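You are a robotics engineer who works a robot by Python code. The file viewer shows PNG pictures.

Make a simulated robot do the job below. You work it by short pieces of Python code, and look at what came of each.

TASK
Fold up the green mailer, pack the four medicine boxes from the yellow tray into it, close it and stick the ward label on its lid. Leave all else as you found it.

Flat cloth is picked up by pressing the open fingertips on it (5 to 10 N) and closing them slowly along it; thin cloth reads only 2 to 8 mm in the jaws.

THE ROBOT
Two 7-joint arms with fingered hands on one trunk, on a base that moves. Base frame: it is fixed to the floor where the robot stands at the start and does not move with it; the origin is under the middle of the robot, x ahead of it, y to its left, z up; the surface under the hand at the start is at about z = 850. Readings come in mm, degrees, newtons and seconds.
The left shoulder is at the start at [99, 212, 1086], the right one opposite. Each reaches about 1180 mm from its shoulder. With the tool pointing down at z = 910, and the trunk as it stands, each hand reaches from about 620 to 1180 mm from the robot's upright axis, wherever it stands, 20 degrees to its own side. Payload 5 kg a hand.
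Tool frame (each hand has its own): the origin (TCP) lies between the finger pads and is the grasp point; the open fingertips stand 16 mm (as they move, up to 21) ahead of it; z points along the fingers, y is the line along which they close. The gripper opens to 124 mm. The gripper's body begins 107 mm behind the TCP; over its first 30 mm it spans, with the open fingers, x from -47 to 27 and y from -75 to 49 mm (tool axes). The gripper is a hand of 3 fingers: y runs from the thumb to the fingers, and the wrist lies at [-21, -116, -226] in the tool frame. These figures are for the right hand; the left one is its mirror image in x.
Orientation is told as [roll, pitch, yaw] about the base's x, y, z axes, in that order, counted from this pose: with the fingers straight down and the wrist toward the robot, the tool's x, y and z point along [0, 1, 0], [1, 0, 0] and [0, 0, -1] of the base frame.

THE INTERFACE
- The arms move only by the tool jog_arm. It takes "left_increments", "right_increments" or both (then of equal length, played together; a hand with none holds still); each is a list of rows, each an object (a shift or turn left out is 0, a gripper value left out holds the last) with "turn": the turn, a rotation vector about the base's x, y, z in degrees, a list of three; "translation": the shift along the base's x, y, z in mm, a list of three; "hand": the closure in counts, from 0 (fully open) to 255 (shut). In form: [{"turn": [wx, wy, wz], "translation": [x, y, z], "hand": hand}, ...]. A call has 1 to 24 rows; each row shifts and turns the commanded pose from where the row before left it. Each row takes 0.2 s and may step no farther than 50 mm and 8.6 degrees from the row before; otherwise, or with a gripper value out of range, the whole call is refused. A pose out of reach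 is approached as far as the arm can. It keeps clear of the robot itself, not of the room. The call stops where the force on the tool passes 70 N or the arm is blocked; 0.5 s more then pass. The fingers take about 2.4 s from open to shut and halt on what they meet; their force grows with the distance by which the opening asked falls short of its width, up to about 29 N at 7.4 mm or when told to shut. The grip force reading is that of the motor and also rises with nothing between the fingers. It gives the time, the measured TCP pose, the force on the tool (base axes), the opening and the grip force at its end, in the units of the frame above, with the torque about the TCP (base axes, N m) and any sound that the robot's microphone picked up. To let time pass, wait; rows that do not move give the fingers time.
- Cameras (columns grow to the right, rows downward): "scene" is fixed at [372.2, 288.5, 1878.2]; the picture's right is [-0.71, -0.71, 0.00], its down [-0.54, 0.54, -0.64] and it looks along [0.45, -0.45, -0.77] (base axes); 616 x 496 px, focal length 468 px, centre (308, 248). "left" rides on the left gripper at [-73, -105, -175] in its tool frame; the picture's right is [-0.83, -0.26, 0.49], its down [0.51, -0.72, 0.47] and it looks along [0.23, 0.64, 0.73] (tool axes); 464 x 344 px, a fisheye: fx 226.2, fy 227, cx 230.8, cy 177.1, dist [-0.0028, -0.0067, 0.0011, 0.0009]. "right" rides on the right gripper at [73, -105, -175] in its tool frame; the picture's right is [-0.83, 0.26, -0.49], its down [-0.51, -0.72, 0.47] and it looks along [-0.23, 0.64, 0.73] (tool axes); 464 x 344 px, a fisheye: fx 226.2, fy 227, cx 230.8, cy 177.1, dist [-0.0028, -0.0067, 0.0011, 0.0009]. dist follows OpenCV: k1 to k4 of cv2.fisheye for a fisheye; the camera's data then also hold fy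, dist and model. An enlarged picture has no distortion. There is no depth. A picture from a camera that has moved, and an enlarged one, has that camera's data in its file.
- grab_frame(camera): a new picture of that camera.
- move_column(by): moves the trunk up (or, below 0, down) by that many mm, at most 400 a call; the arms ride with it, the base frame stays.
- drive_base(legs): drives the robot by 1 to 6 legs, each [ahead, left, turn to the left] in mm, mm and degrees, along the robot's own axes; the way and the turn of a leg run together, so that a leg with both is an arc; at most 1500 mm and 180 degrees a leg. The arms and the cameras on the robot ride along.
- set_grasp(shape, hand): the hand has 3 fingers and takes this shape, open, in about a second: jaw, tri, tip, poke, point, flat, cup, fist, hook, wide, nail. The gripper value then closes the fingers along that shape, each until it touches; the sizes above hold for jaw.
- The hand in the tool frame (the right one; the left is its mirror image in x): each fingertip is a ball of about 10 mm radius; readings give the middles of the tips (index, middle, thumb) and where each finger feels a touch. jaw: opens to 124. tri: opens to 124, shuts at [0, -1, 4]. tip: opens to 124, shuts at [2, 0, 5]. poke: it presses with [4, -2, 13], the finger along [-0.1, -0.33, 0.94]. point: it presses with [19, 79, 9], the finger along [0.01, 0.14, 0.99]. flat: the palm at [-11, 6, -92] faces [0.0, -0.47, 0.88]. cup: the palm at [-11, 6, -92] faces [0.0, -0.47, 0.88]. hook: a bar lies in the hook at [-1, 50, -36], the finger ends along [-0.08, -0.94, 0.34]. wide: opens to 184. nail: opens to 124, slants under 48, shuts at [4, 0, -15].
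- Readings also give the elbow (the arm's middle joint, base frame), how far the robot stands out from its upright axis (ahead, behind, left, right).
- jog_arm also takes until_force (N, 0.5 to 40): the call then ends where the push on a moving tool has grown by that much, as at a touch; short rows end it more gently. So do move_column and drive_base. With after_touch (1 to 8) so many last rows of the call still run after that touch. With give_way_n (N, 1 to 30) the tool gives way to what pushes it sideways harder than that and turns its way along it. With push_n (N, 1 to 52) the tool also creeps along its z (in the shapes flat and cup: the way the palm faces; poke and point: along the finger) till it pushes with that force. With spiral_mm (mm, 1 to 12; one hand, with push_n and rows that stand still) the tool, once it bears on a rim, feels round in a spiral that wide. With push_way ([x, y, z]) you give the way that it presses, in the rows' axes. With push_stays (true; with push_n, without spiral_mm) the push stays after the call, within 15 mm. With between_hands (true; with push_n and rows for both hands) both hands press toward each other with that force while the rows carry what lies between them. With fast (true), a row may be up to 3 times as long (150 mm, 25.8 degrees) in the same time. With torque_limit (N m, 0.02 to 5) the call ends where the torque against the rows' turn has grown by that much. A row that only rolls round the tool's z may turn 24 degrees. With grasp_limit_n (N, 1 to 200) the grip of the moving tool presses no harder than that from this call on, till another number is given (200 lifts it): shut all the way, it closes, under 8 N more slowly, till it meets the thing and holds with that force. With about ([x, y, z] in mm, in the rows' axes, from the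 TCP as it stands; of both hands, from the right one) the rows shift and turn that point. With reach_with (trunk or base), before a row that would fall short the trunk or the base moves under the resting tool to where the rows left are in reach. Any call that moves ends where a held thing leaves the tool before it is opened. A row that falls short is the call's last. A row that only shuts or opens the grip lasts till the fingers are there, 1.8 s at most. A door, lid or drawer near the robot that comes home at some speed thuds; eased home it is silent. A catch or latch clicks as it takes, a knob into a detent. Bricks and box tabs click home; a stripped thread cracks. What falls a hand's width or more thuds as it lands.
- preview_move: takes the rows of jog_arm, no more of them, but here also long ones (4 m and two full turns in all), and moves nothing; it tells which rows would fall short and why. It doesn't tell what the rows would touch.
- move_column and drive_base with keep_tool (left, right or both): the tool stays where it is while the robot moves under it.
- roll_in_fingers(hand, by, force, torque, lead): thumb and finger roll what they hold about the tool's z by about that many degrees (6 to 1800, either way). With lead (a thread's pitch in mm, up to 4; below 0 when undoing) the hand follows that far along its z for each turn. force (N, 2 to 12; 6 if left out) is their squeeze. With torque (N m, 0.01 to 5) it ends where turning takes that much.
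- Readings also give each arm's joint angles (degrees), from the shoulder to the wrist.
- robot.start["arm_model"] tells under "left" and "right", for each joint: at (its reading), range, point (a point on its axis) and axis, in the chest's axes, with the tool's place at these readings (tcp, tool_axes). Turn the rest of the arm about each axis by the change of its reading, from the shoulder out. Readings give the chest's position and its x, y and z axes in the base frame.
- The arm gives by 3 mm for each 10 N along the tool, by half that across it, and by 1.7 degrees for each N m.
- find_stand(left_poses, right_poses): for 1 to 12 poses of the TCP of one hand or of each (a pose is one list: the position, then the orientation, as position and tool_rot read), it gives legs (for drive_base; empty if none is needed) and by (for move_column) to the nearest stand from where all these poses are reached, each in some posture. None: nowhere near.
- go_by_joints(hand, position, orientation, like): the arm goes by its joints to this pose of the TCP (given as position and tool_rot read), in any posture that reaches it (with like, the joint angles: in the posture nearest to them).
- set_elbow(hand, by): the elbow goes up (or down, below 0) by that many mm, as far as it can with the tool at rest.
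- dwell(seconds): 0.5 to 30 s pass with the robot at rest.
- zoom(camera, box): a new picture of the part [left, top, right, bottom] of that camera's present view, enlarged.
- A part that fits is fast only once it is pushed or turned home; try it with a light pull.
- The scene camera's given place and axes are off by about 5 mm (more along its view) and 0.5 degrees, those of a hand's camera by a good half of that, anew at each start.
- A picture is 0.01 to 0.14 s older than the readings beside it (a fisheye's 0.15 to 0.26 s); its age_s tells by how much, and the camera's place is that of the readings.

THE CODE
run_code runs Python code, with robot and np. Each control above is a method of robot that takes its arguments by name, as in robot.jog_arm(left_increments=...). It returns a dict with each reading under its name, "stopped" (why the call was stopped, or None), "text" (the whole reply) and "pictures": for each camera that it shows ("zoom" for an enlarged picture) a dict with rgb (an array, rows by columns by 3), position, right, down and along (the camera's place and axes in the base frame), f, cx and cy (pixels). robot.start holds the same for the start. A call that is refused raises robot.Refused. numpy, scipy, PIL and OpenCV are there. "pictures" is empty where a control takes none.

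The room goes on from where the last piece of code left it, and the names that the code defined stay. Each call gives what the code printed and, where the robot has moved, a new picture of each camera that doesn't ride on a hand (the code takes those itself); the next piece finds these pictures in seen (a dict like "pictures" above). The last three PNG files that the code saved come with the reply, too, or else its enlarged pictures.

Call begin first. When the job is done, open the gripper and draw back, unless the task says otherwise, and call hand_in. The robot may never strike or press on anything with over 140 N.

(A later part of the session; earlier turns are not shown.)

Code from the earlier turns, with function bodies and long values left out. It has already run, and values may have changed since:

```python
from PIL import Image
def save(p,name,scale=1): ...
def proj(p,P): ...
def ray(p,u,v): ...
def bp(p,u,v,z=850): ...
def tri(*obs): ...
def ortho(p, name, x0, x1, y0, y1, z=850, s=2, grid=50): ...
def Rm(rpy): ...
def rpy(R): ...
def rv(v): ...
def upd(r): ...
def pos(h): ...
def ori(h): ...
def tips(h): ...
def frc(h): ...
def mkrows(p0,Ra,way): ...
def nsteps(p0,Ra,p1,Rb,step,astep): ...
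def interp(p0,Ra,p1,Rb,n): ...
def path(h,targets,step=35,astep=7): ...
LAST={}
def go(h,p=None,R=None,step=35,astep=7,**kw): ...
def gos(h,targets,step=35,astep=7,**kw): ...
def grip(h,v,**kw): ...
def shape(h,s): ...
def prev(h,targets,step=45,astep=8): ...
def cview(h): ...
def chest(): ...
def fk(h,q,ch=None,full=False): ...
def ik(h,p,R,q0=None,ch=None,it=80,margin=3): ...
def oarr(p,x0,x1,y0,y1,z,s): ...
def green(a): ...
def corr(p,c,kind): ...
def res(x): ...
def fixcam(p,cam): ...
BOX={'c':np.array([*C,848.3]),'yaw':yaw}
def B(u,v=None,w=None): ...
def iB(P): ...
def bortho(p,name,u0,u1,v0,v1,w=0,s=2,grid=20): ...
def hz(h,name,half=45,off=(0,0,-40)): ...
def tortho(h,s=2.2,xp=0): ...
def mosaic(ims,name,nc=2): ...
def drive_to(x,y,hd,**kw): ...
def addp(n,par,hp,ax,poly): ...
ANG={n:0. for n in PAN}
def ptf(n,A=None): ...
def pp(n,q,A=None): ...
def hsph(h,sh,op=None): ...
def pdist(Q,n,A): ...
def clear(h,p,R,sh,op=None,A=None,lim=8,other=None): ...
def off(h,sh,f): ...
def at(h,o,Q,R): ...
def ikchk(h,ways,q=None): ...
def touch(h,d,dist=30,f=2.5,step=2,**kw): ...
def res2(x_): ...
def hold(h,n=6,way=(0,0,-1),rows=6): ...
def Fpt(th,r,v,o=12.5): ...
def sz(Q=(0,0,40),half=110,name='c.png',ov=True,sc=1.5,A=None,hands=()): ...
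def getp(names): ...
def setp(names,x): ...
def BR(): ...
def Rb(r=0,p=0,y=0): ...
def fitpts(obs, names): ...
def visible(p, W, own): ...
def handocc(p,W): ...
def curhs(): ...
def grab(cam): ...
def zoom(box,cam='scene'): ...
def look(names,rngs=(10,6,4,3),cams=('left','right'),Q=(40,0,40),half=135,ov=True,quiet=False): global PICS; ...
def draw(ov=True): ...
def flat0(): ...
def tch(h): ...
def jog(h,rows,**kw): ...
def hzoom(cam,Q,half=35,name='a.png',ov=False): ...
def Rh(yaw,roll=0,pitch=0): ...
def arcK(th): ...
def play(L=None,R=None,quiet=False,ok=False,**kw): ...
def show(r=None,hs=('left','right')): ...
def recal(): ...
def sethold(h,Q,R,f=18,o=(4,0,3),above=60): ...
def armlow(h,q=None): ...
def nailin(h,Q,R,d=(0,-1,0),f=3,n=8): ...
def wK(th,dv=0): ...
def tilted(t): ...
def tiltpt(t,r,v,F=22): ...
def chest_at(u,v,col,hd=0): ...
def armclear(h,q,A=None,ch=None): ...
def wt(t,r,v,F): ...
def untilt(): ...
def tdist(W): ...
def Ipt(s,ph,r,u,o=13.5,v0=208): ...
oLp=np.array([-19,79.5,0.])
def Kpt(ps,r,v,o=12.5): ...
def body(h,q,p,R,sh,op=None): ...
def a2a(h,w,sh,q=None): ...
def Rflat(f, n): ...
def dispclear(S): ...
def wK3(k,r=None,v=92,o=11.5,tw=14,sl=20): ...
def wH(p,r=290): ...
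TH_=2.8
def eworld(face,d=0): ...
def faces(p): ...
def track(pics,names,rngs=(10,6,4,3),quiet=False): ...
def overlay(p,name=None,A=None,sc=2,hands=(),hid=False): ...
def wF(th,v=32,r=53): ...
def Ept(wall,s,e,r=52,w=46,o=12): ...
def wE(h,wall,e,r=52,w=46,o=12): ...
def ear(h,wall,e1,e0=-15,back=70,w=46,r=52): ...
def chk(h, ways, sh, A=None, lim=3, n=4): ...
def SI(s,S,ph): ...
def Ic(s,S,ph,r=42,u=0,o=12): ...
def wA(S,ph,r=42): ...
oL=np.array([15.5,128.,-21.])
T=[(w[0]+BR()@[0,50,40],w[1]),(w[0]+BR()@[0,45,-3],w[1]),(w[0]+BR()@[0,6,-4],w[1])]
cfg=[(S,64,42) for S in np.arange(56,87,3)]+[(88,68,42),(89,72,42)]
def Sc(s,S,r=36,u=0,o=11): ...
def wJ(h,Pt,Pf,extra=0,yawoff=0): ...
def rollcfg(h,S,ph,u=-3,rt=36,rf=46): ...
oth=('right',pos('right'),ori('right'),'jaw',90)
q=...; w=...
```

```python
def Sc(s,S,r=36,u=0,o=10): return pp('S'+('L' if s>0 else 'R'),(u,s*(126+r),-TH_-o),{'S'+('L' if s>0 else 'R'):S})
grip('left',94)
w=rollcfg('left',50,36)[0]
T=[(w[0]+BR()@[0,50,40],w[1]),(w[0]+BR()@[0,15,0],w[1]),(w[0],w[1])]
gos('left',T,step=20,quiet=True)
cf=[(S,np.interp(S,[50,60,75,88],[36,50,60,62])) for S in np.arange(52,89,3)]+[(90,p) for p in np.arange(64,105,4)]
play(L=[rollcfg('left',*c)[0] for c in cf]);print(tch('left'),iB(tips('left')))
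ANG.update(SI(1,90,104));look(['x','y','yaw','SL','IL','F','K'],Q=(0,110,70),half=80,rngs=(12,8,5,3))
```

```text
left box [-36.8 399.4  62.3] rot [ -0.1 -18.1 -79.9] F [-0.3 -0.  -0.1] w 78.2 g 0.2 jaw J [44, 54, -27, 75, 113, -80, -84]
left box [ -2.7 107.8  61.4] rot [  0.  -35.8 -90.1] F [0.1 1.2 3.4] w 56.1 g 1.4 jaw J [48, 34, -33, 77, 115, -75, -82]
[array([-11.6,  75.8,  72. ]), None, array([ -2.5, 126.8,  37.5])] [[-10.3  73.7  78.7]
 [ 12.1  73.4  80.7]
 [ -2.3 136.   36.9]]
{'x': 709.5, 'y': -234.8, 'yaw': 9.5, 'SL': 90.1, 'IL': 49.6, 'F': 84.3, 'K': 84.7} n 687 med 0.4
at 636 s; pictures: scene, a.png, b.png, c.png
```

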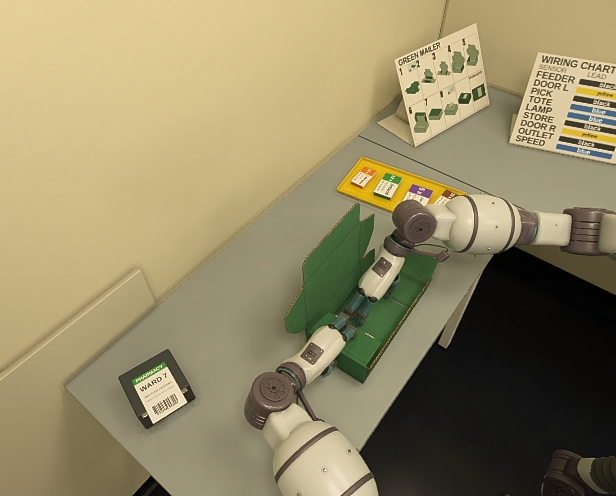

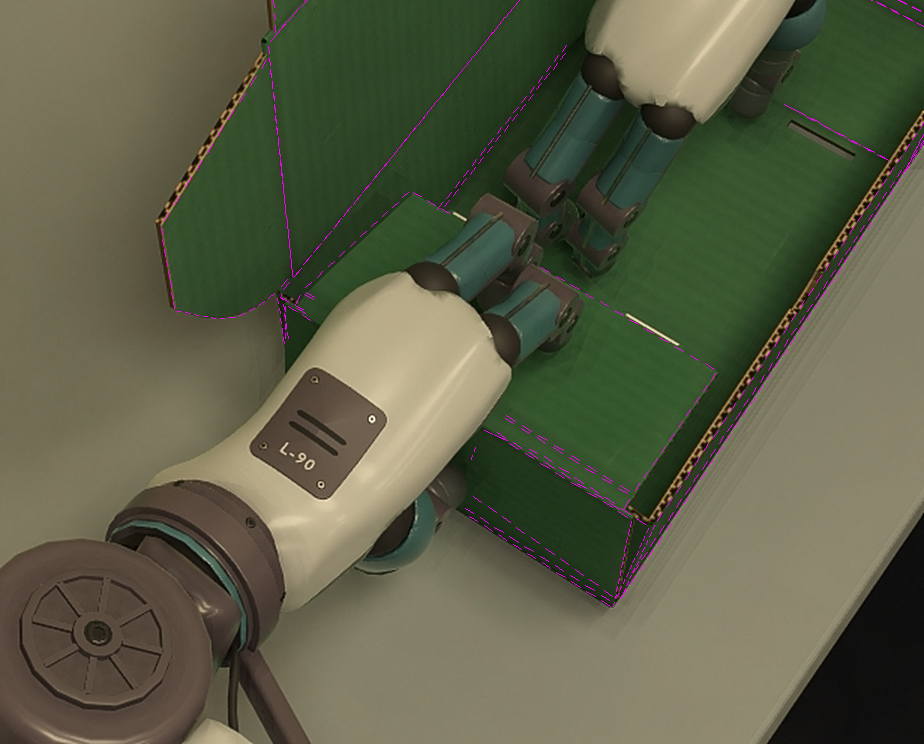

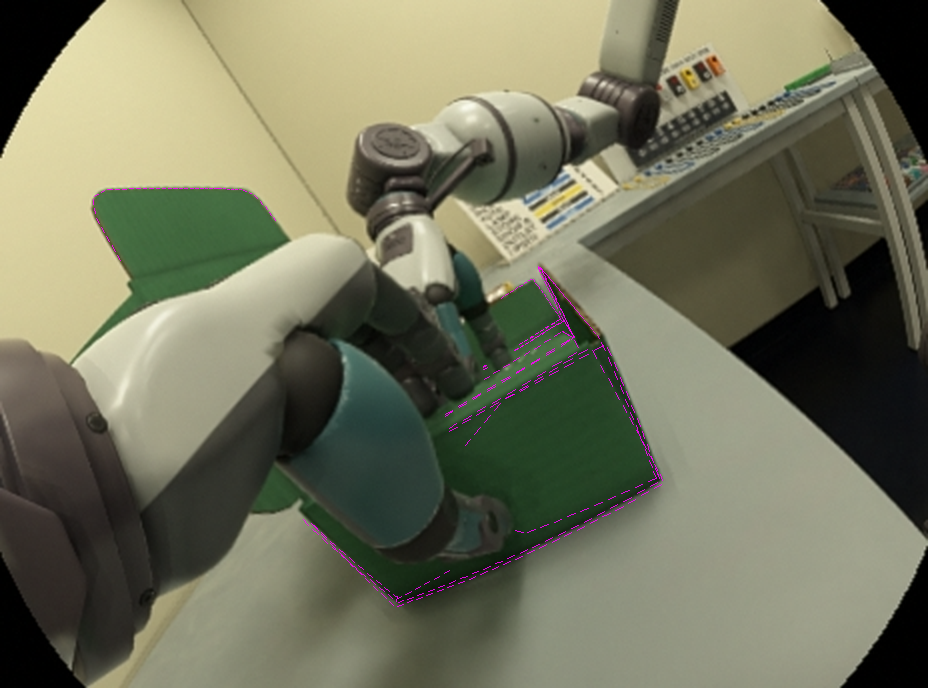

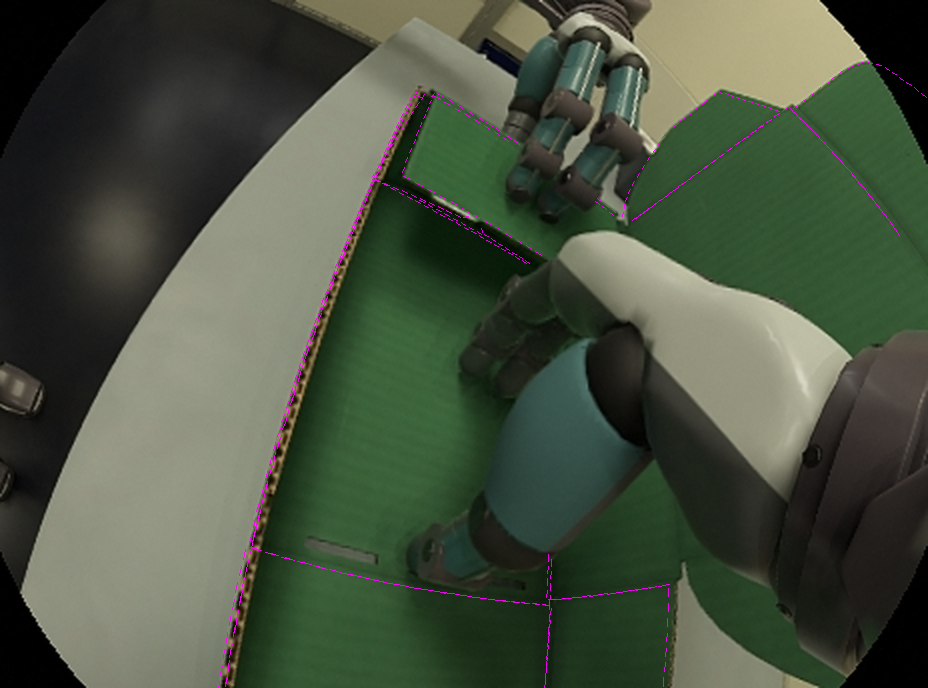

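```python
play(L=[rollcfg('left',90,p)[0] for p in np.arange(108,161,4)]);print(tch('left'),iB(tips('left')))
play(L=[rollcfg('left',90,p)[0] for p in list(np.arange(163,181,3))+[180,180]]);print(tch('left'),iB(tips('left')))
print(LAST['r']['text'])
ANG.update(SI(1,90,178));look(['x','y','yaw','F','K'],Q=(0,110,50),half=70,rngs=(5,3),ov=False)
hzoom('right',(-20,118,10),60,'b.png');
```

```text
left box [ -3.5 114.4  40. ] rot [  0.1  -5.  -89.8] F [-0.6  2.7  2.2] w 31.4 g 11.7 jaw J [58, 38, -48, 86, 90, -74, -61]
[array([-12.6,  98.7,  35.8]), None, array([ -3.5, 127.5,  35.5])] [[-13.1  91.9  37.7]
 [ 12.1  90.3  38.1]
 [ -3.7 135.9  36.3]]
left box [ -4.5 117.9  41.2] rot [  0.2   6.4 -90.3] F [ 0.  -5.8  7.7] w 19.9 g 29.0 jaw J [62, 37, -53, 88, 81, -78, -54]
[array([-13.3, 107.1,  34.7]), array([ 15.5, 105. ,  28.8]), array([ -5.4, 129. ,  40.1])] [[-13.6 100.5  35.1]
 [ 11.3  99.1  36.4]
 [ -4.4 136.5  40.2]]
clock: 641.2
left_position: [685.6, -119.2, 892.0]
left_tool_rot: [0.2, 6.4, -80.8]
left_ft_force: [1.0, -5.7, 7.7]
left_wrist_torque: [-0.5, -0.13, 0.0]
left_width: 19.9
left_grasp_force: 29.0
left_shape: jaw
left_fingertips: [[-9.0, 18.1, 4.1], [15.9, 19.2, 2.7], [0.0, -18.3, 3.1]]
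left_touch: [[-8.8, 11.5, 5.2], [20.0, 14.1, 11.0], [-1.0, -10.9, 2.3]]
left_joint angles: [61.8, 36.7, -52.7, 88.4, 81.4, -77.8, -54.2]
left_elbow: [286.8, 152.3, 1094.5]
right_position: [723.2, -291.1, 867.6]
right_tool_rot: [-2.9, -0.6, 87.8]
right_ft_force: [-1.2, 0.1, 15.8]
right_wrist_torque: [-0.44, 0.1, -0.05]
right_width: 87.1
right_grasp_force: 0.7
right_shape: jaw
right_fingertips: [[7.8, 53.9, 4.9], [-14.5, 53.6, 4.7], [-0.9, -55.6, 3.2]]
right_touch: [[12.6, 58.8, 15.1], -, [3.6, -62.6, 14.6]]
right_joint angles: [52.8, 29.4, -45.3, 92.2, 67.4, -69.5, -39.1]
right_elbow: [437.2, -730.7, 1033.6]
left joints allow a turn about the tool's z of: [140.0, -140.0]
trunk travel left (down, up): [-532.0, 32.0]
robot x, y, heading: [40.3, -372.8, 10.9]
stands out: [762.0, 260.0, 572.0, 521.0]
chest position: [51.1, -376.5, 1353.5]
chest axes: [[0.9538, 0.1818, -0.239], [-0.1871, 0.9823, 0.0006], [0.2349, 0.0442, 0.971]]
{'x': 709.7, 'y': -231.9, 'yaw': 9.6, 'F': 85.6, 'K': 85.2} n 450 med 0.55
at 643 s; pictures: scene, a.png, c.png, b.png
```

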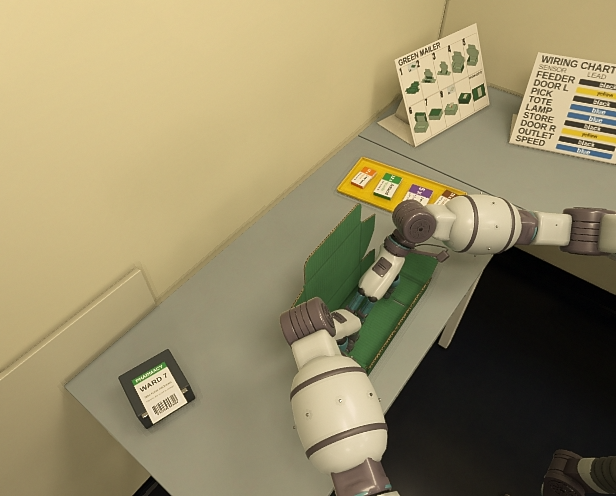

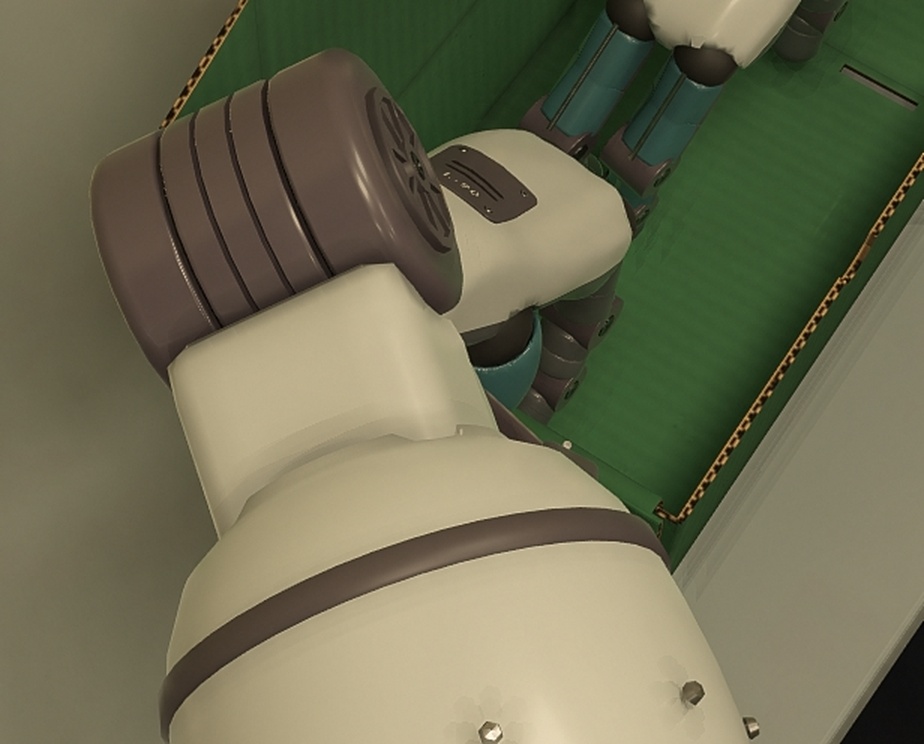

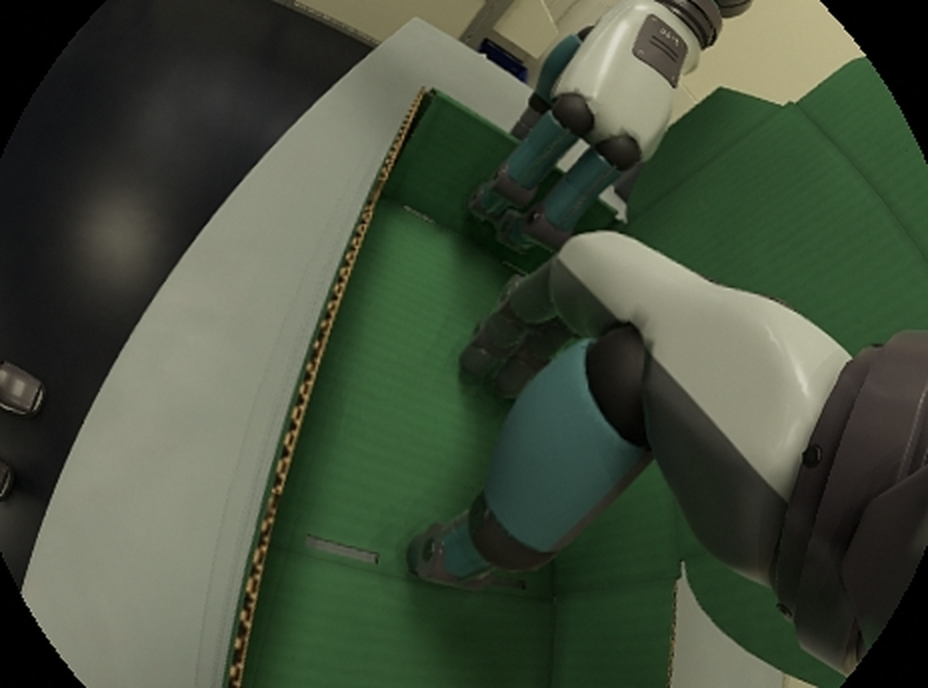

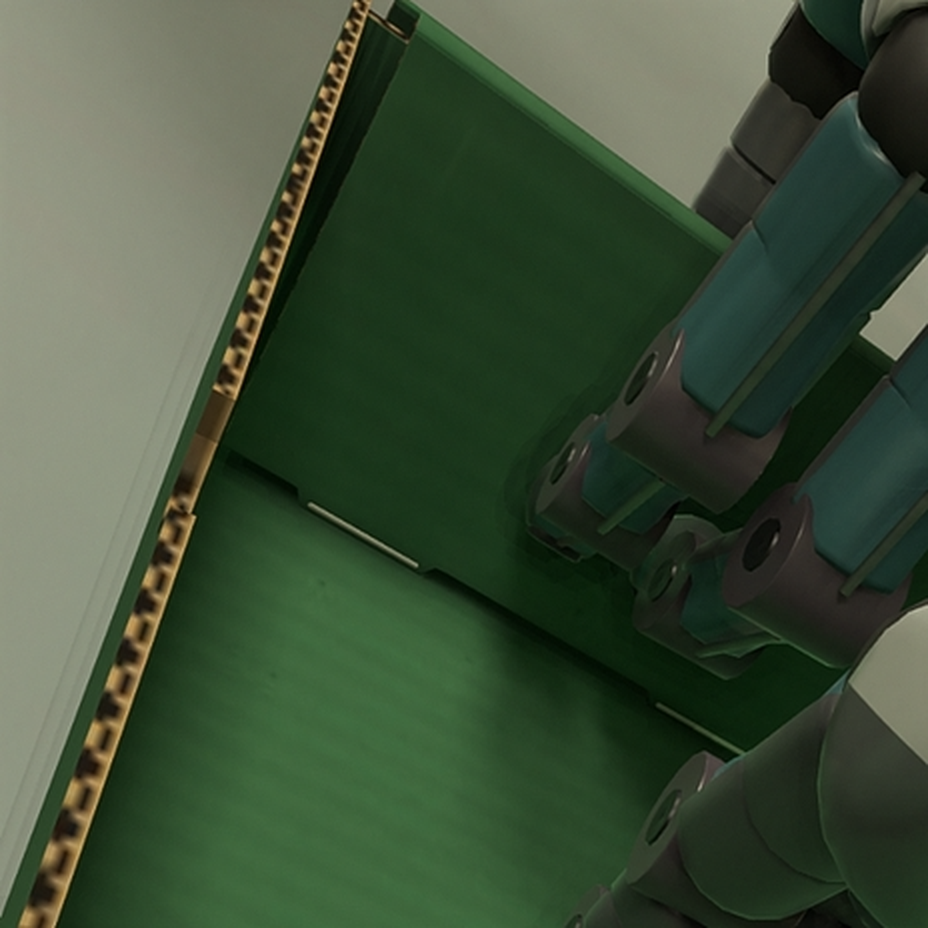

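```python
hzoom('right',(-76,120,72),14,'a.png');hzoom('left',(-76,120,60),35,'b.png');save(grab('left'),'c.png',2)
```

```text
at 643 s; pictures: a.png, b.png, c.png
```

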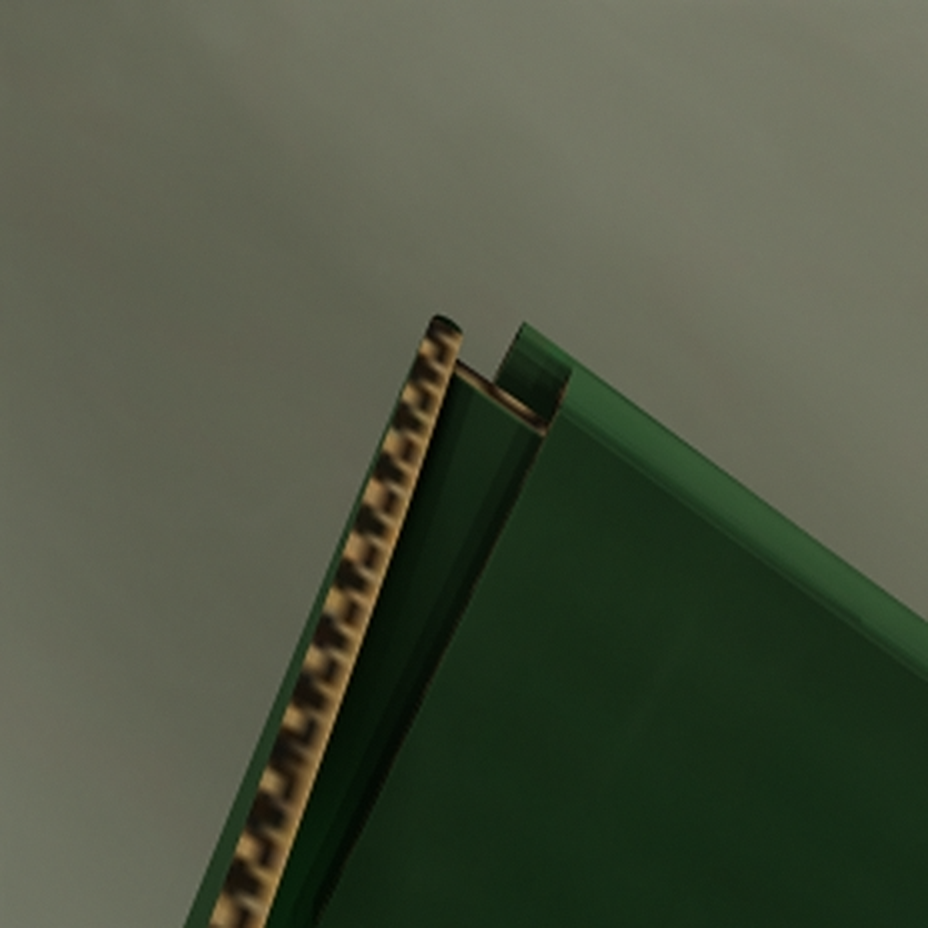

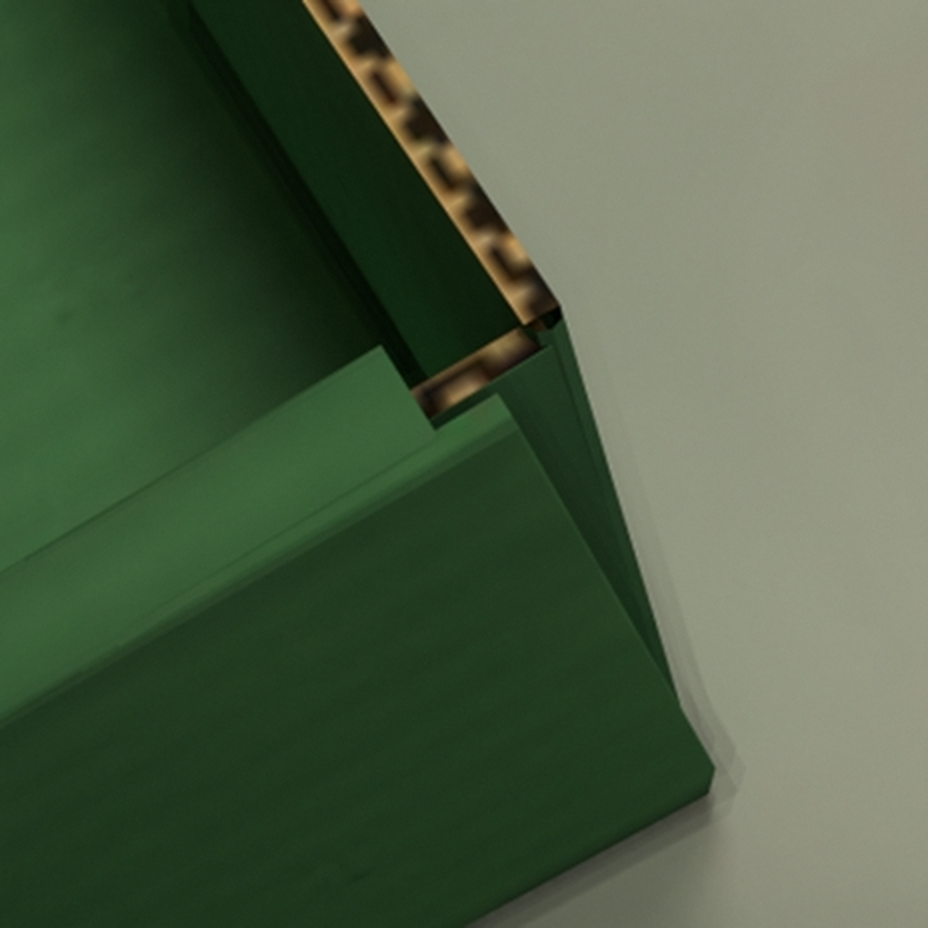

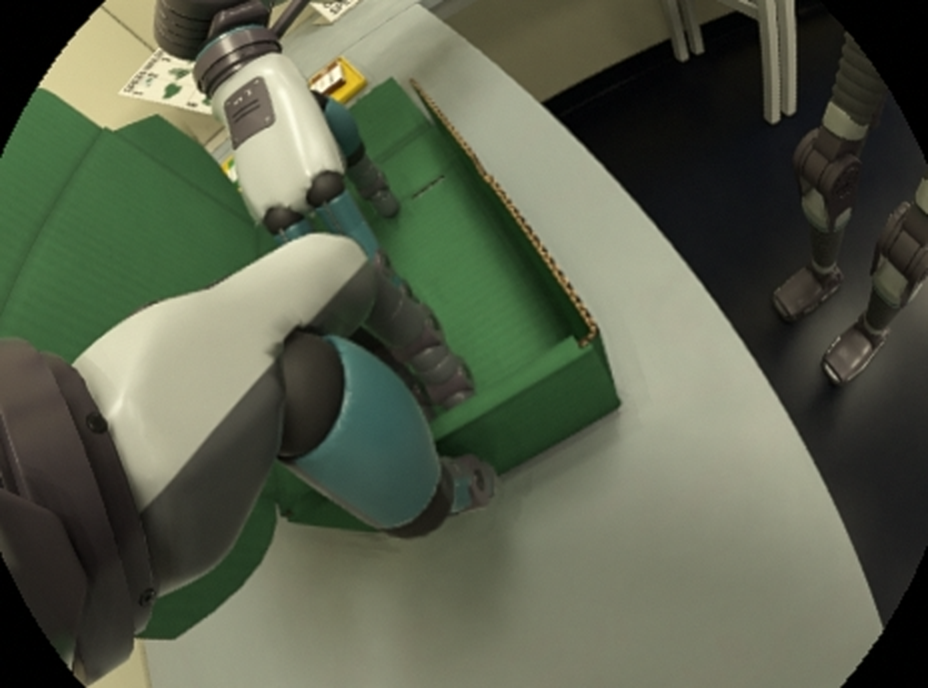

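```python
def step(h,d=(0,0,0),t=(0,0,0),n=1,hand=None,still=3,**kw):
    Rz=rv([0,0,BOX['yaw']]);row={'translation':(Rz@np.array(d,float)/n).tolist(),'turn':(Rz@np.array(t,float)/n).tolist()}
    if hand is not None: row['hand']=int(hand)
    r=upd(robot.jog_arm(**{h+'_increments':[row]*n+[{'translation':[0,0,0]}]*still},**kw));LAST['r']=r
    snd=[l for l in r['text'].split('\n') if any(k in l.lower() for k in('sound','click','heard','thud','crack'))]
    print(iB(pos(h)),'F',np.array(r.get(h+'_mean force',r[h+'_ft_force']))@Rz,'T',np.round(np.array(r[h+'_wrist_torque'])@Rz,2).tolist(),'w',r[h+'_width'],'g',r[h+'_grasp_force'],r['stopped'] or '',snd);return r
step('left',(0,0,2.5))
for i in range(3): step('left',(0,0,0.5),(-3,0,0))
print(iB(tips('left')))
```

```text
[ -3.8 118.5  41.1] F [ 1.7 -3.7  1.2] T [-0.29, -0.01, 0.05] w 19.6 g 29.2  []
[ -3.7 118.7  38.7] F [ 1.3 -2.  -0. ] T [-0.17, 0.04, 0.05] w 18.8 g 28.6  []
[ -3.4 120.   39.5] F [-0.4  1.6  0.3] T [-0.02, -0.01, -0.04] w 12.6 g 9.1  ['heard: click, click']
[ -3.3 119.7  39.8] F [-0.4  2.1  0.4] T [-0.02, 0.01, 0.04] w 12.6 g 9.5  []
[[-12.4 106.2  35.9]
 [ 11.8 105.7  36.9]
 [ -2.1 133.   37.3]]
at 647 s; pictures: scene
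```

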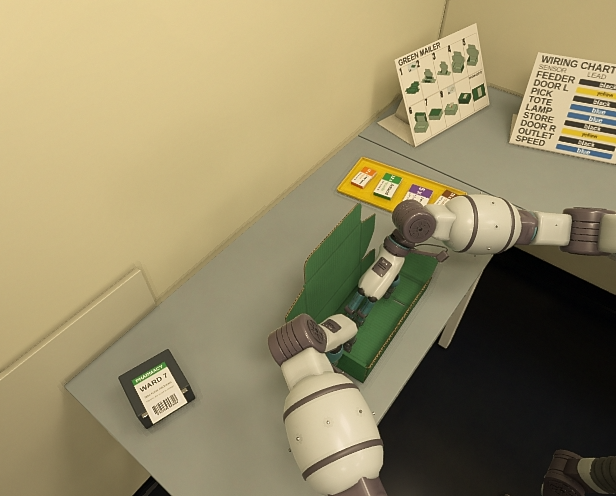

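```python
step('left',(0,1.5,0),hand=243)
step('left',hand=215);step('left',hand=160)
jog('left',[(0,0,15)]*2+[(0,0,30)]*2+[(-10,20,20)]*2)
ANG.update(SI(1,90,180));ANG['PL']=90;ANG['IL']=90
look(['x','y','yaw','SL','F','K','lid'],Q=(0,60,50),half=100,rngs=(5,3))
hzoom('right',(-20,118,10),60,'c.png');
```

```text
[ -3.5 120.3  39.9] F [0.7 0.7 0.2] T [0.03, -0.01, -0.02] w 9.6 g 16.3  []
[ -3.6 120.3  39.8] F [0.5 0.  0.3] T [0.01, 0.02, 0.01] w 19.1 g 0.1  ['heard: click, click, click, click']
[ -3.6 120.3  39.7] F [-0.1 -0.2 -0.1] T [-0.02, 0.02, 0.02] w 45.7 g 0.1  []
[-25.6 160.1 170.6] F [ 0.6  0.2 -0.1] tch None 
{'x': 710.2, 'y': -234.6, 'yaw': 9.4, 'SL': 84.3, 'F': 85.1, 'K': 85.6, 'lid': 1.0} n 650 med 0.44
at 654 s; pictures: scene, a.png, b.png, c.png
```

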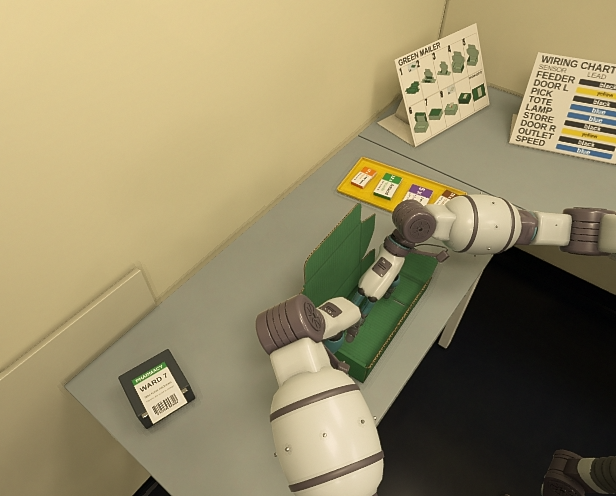

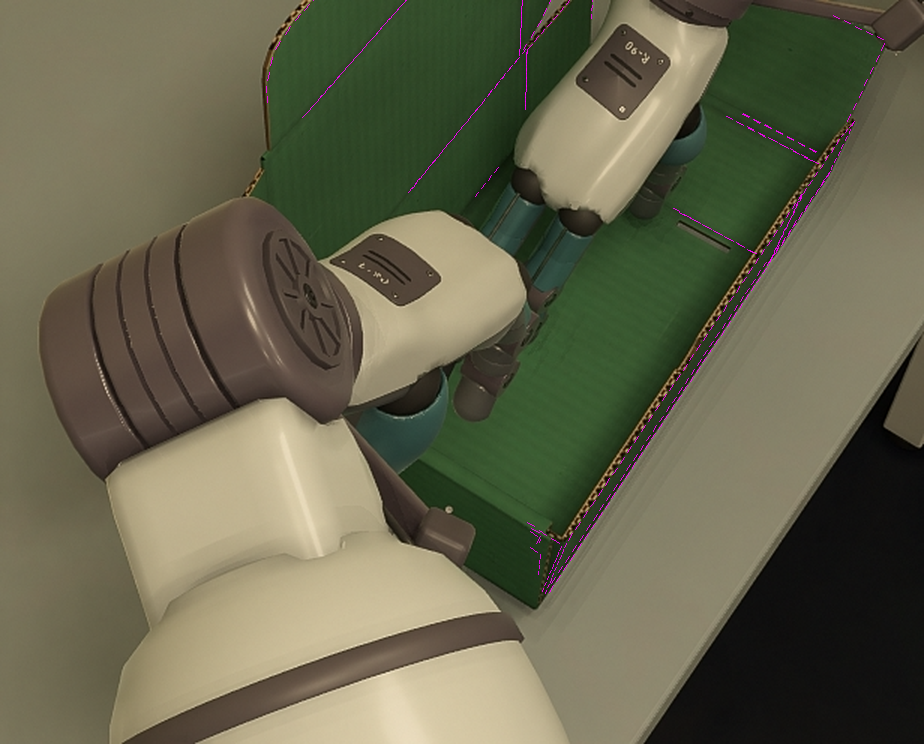

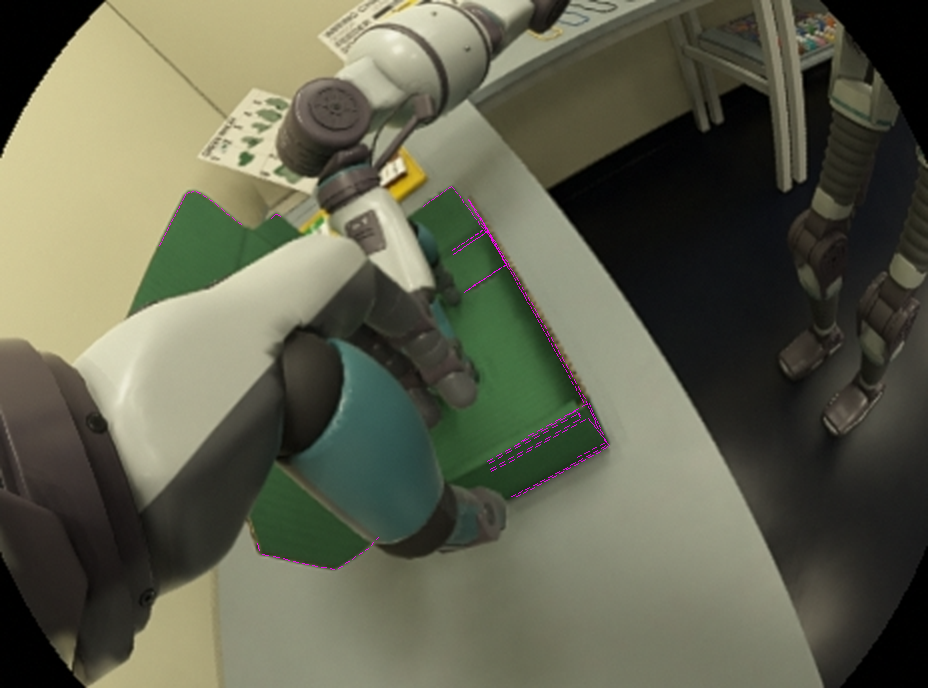

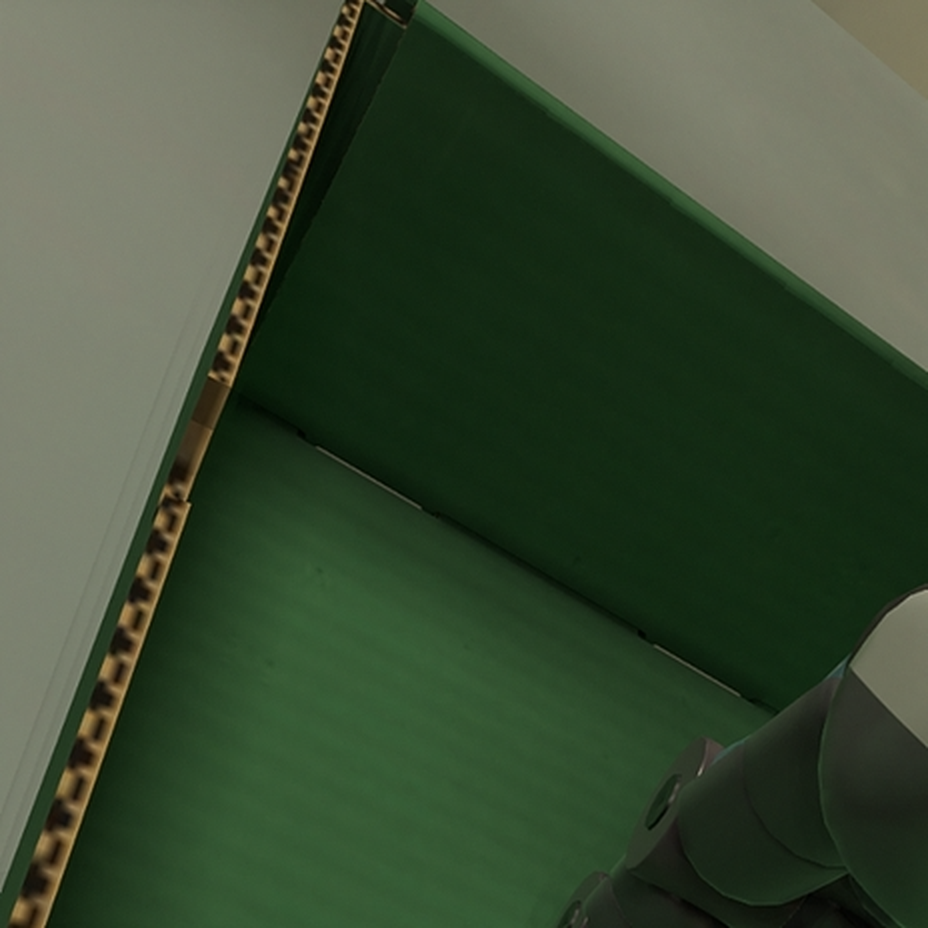

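```python
hzoom('right',(-42,118,0),14,'a.png');hzoom('right',(42,118,0),14,'b.png');hzoom('left',(-76,126,70),18,'c.png');
```

```text
at 654 s; pictures: a.png, b.png, c.png
```

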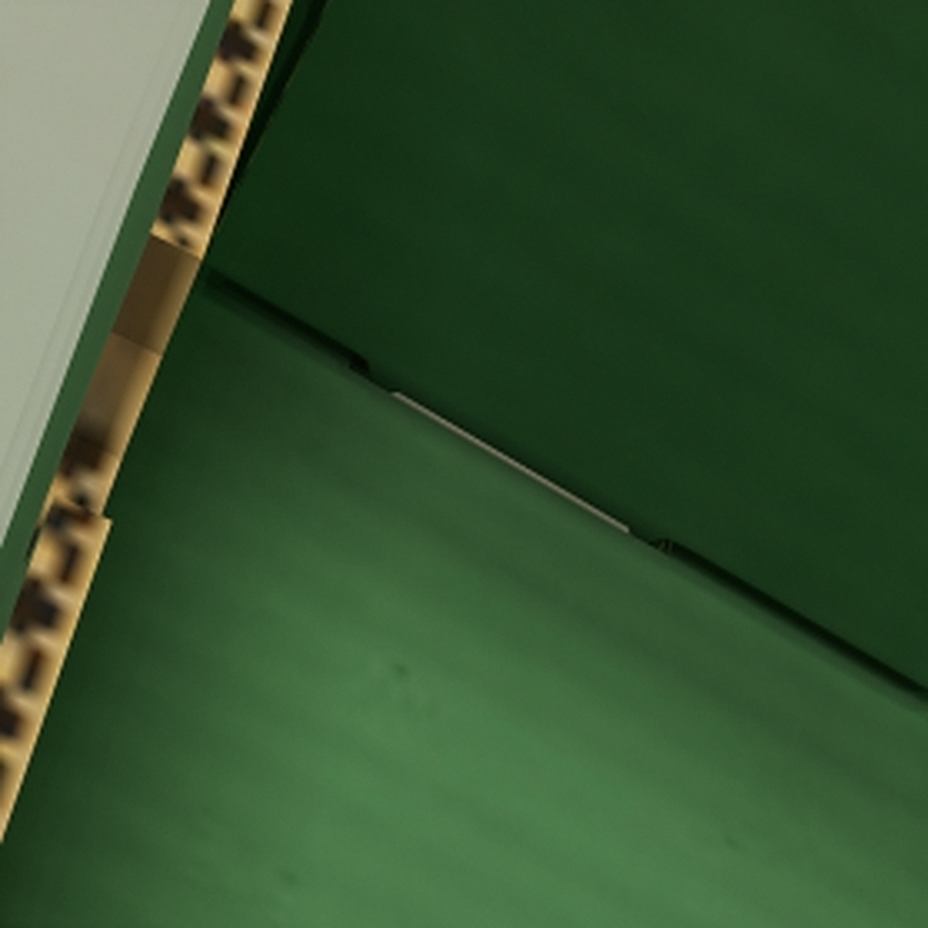

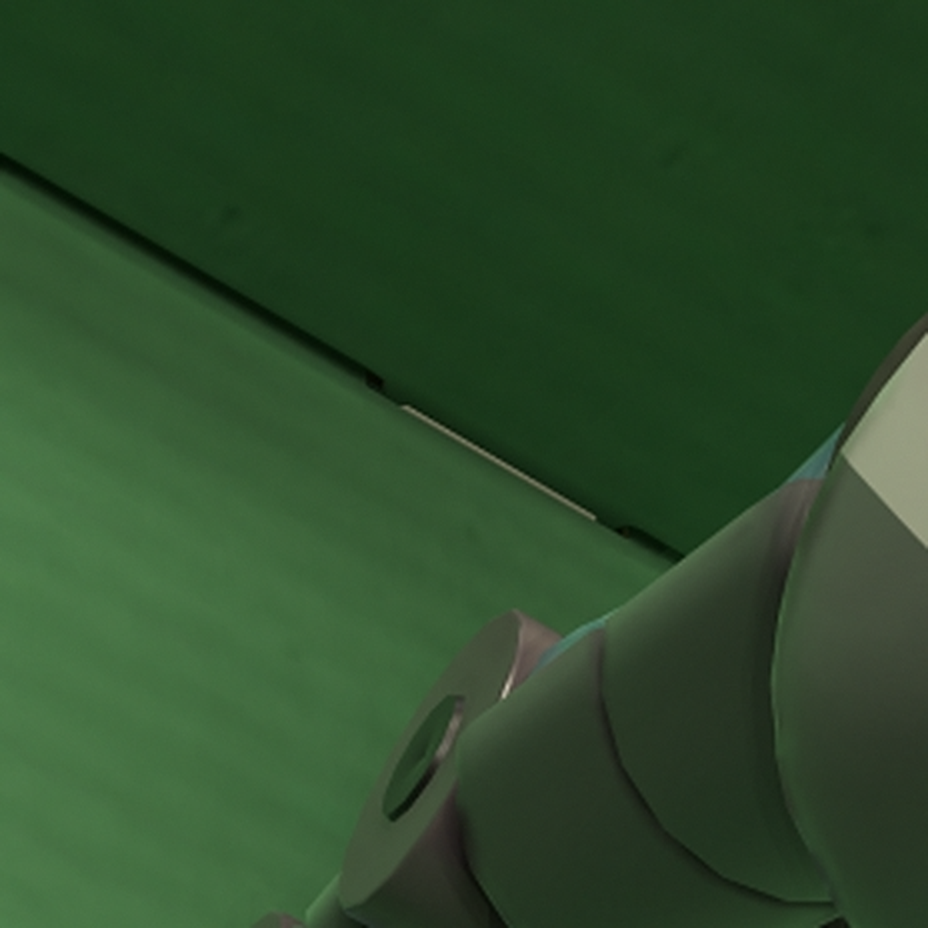

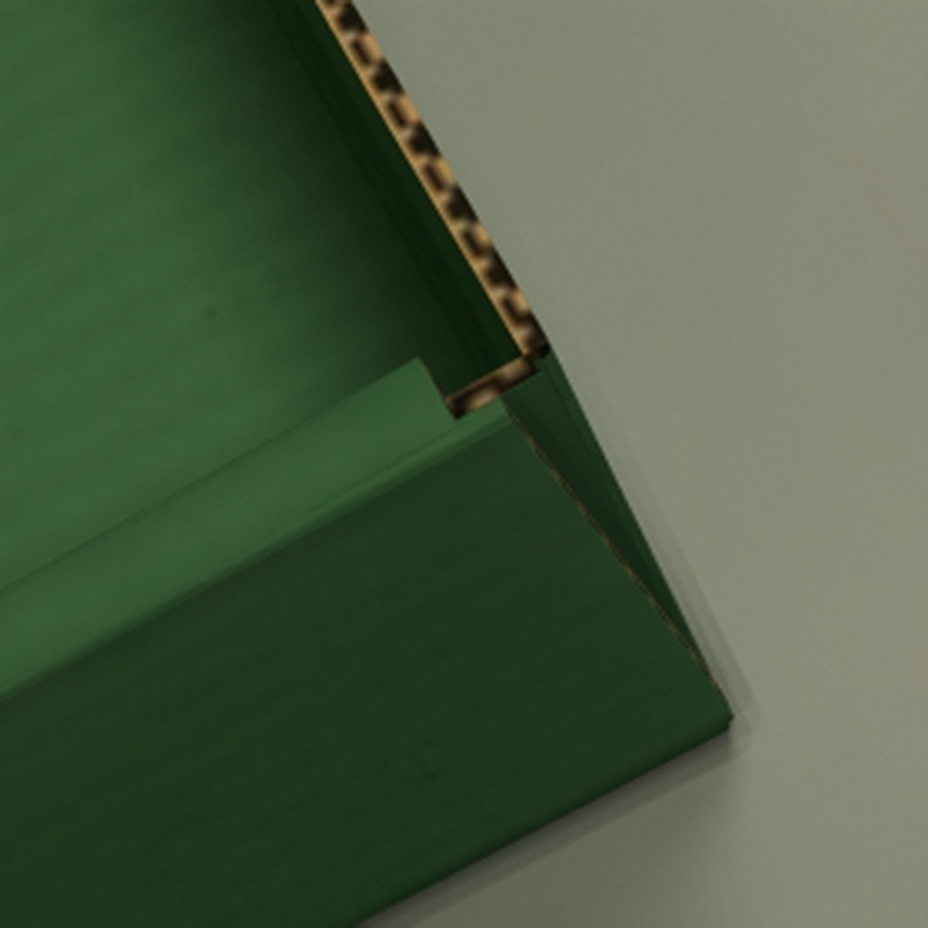

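```python
shape('left','point')
track([grab('left'),grab('right')],['x','y','SL'],(4,3))
print(pp('PL',(0,208,-TH_)))
RP=Rb(0,8,-70)
vS=124.0
gos('left',[at('left',oLp,(0,vS,130),RP),at('left',oLp,(0,vS,96),RP)],quiet=True)
r=touch('left',(0,0,-1),f=2,dist=16);print(tch('left'),iB(tips('left'))[0])
for f in(6,12,18): step('left',n=4,push_n=f,push_way=[0,0,-1]);print(tch('left'))
hzoom('right',(-42,118,0),14,'a.png');hzoom('right',(0,120,60),60,'b.png');
```

```text
left box [-26.  162.3 170.9] rot [ -0.   -1.2 -89.9] F [0.2 0.3 0.8] w 0.1 g 0.1 point J [64, 45, -45, 96, 94, -82, -52]
[[-19.0, 81.3, -3.2], [13.8, -9.1, -67.4], [-22.5, 40.9, -34.5]]
{'x': 710.5, 'y': -235.2, 'SL': 83.9} n 464 med 0.4
[  0.  131.1  78.4]
None [  1.6 127.8  90.1]
[ -7.2 205.5  97.6] F [-0.1  2.4  5.7] T [-0.41, -0.05, 0.02] w 118.9 g 0.0  []
[array([  5.6, 120.3,  79.9]), None, None]
[ -7.5 206.3  98.1] F [-0.1  2.6 10. ] T [-0.91, -0.19, 0.0] w 118.9 g 0.0  []
[array([  6. , 121.4,  82.2]), None, None]
[ -6.6 204.7  94.8] F [-0.9  4.2 15.7] T [-1.37, -0.17, -0.06] w 0.1 g 0.0  []
[array([  6.9, 119.8,  79.4]), None, None]
at 663 s; pictures: scene, a.png, b.png
```

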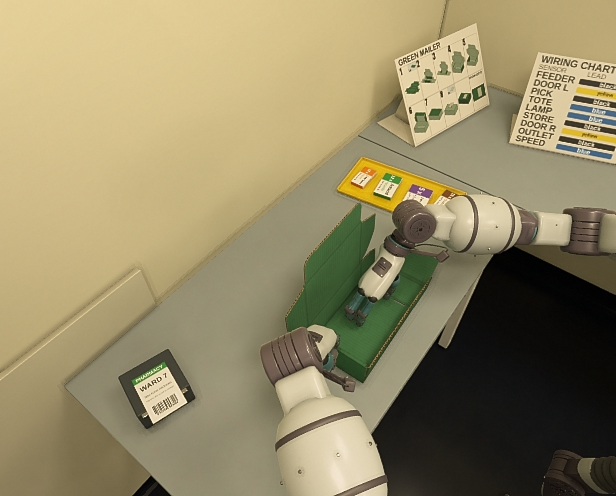

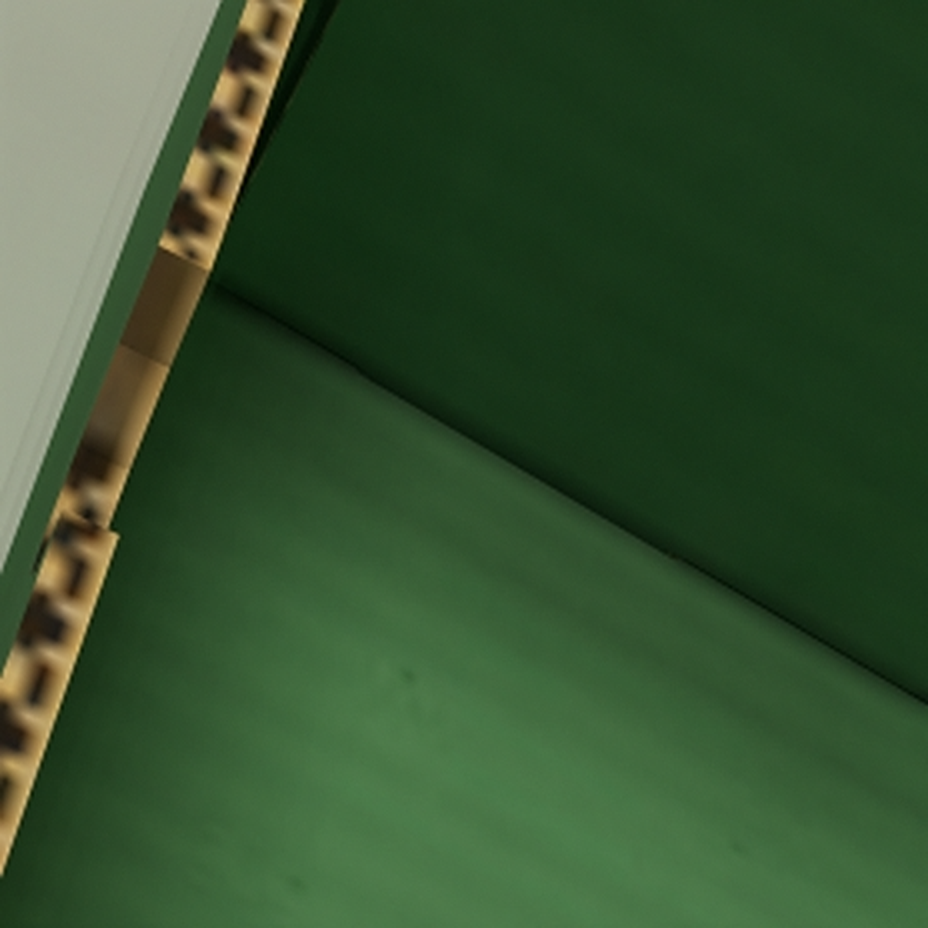

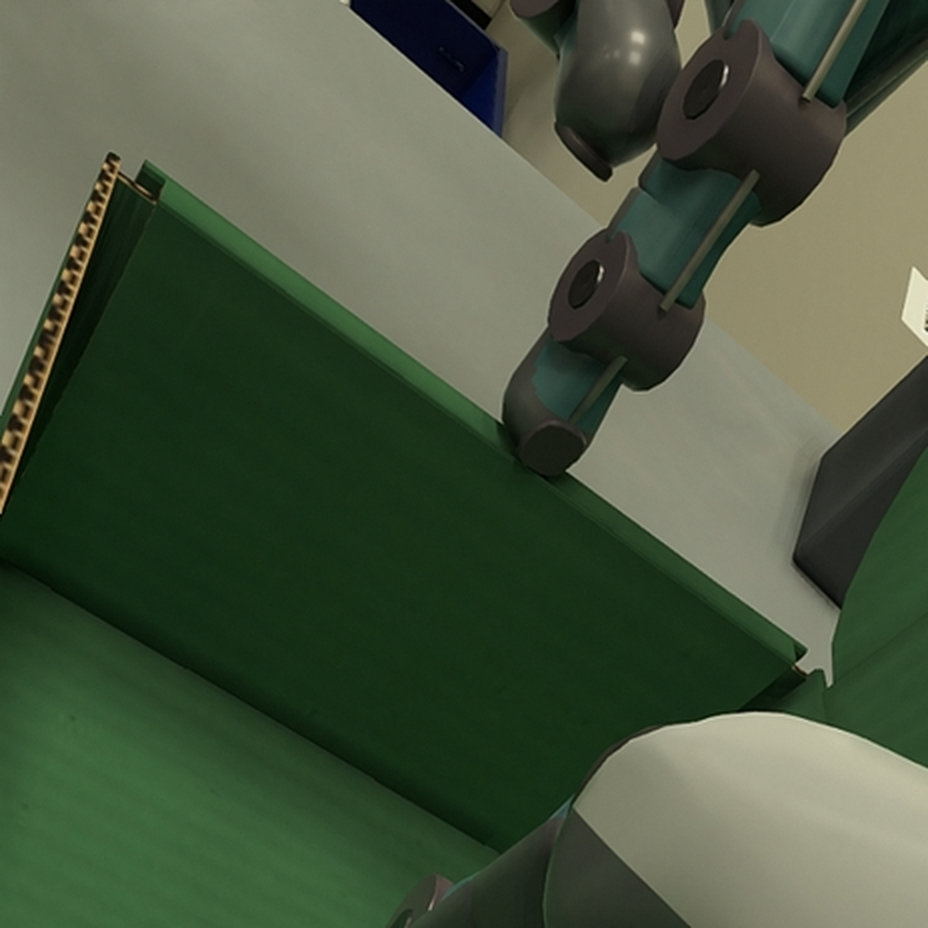

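```python
step('left',(0,0,10),n=5);step('left',(0,20,60),n=3,still=1)
hzoom('right',(-42,118,0),14,'a.png');hzoom('right',(0,120,40),70,'b.png');
```

```text
[ -6.4 204.   98.5] F [ 0.4 -0.6  3. ] T [-0.32, -0.06, -0.01] w 119.0 g 0.1  []
[ -7.6 225.4 156.6] F [-0.1  0.1  0.2] T [-0.0, -0.01, -0.02] w 0.0 g 0.1  []
at 667 s; pictures: scene, a.png, b.png
```

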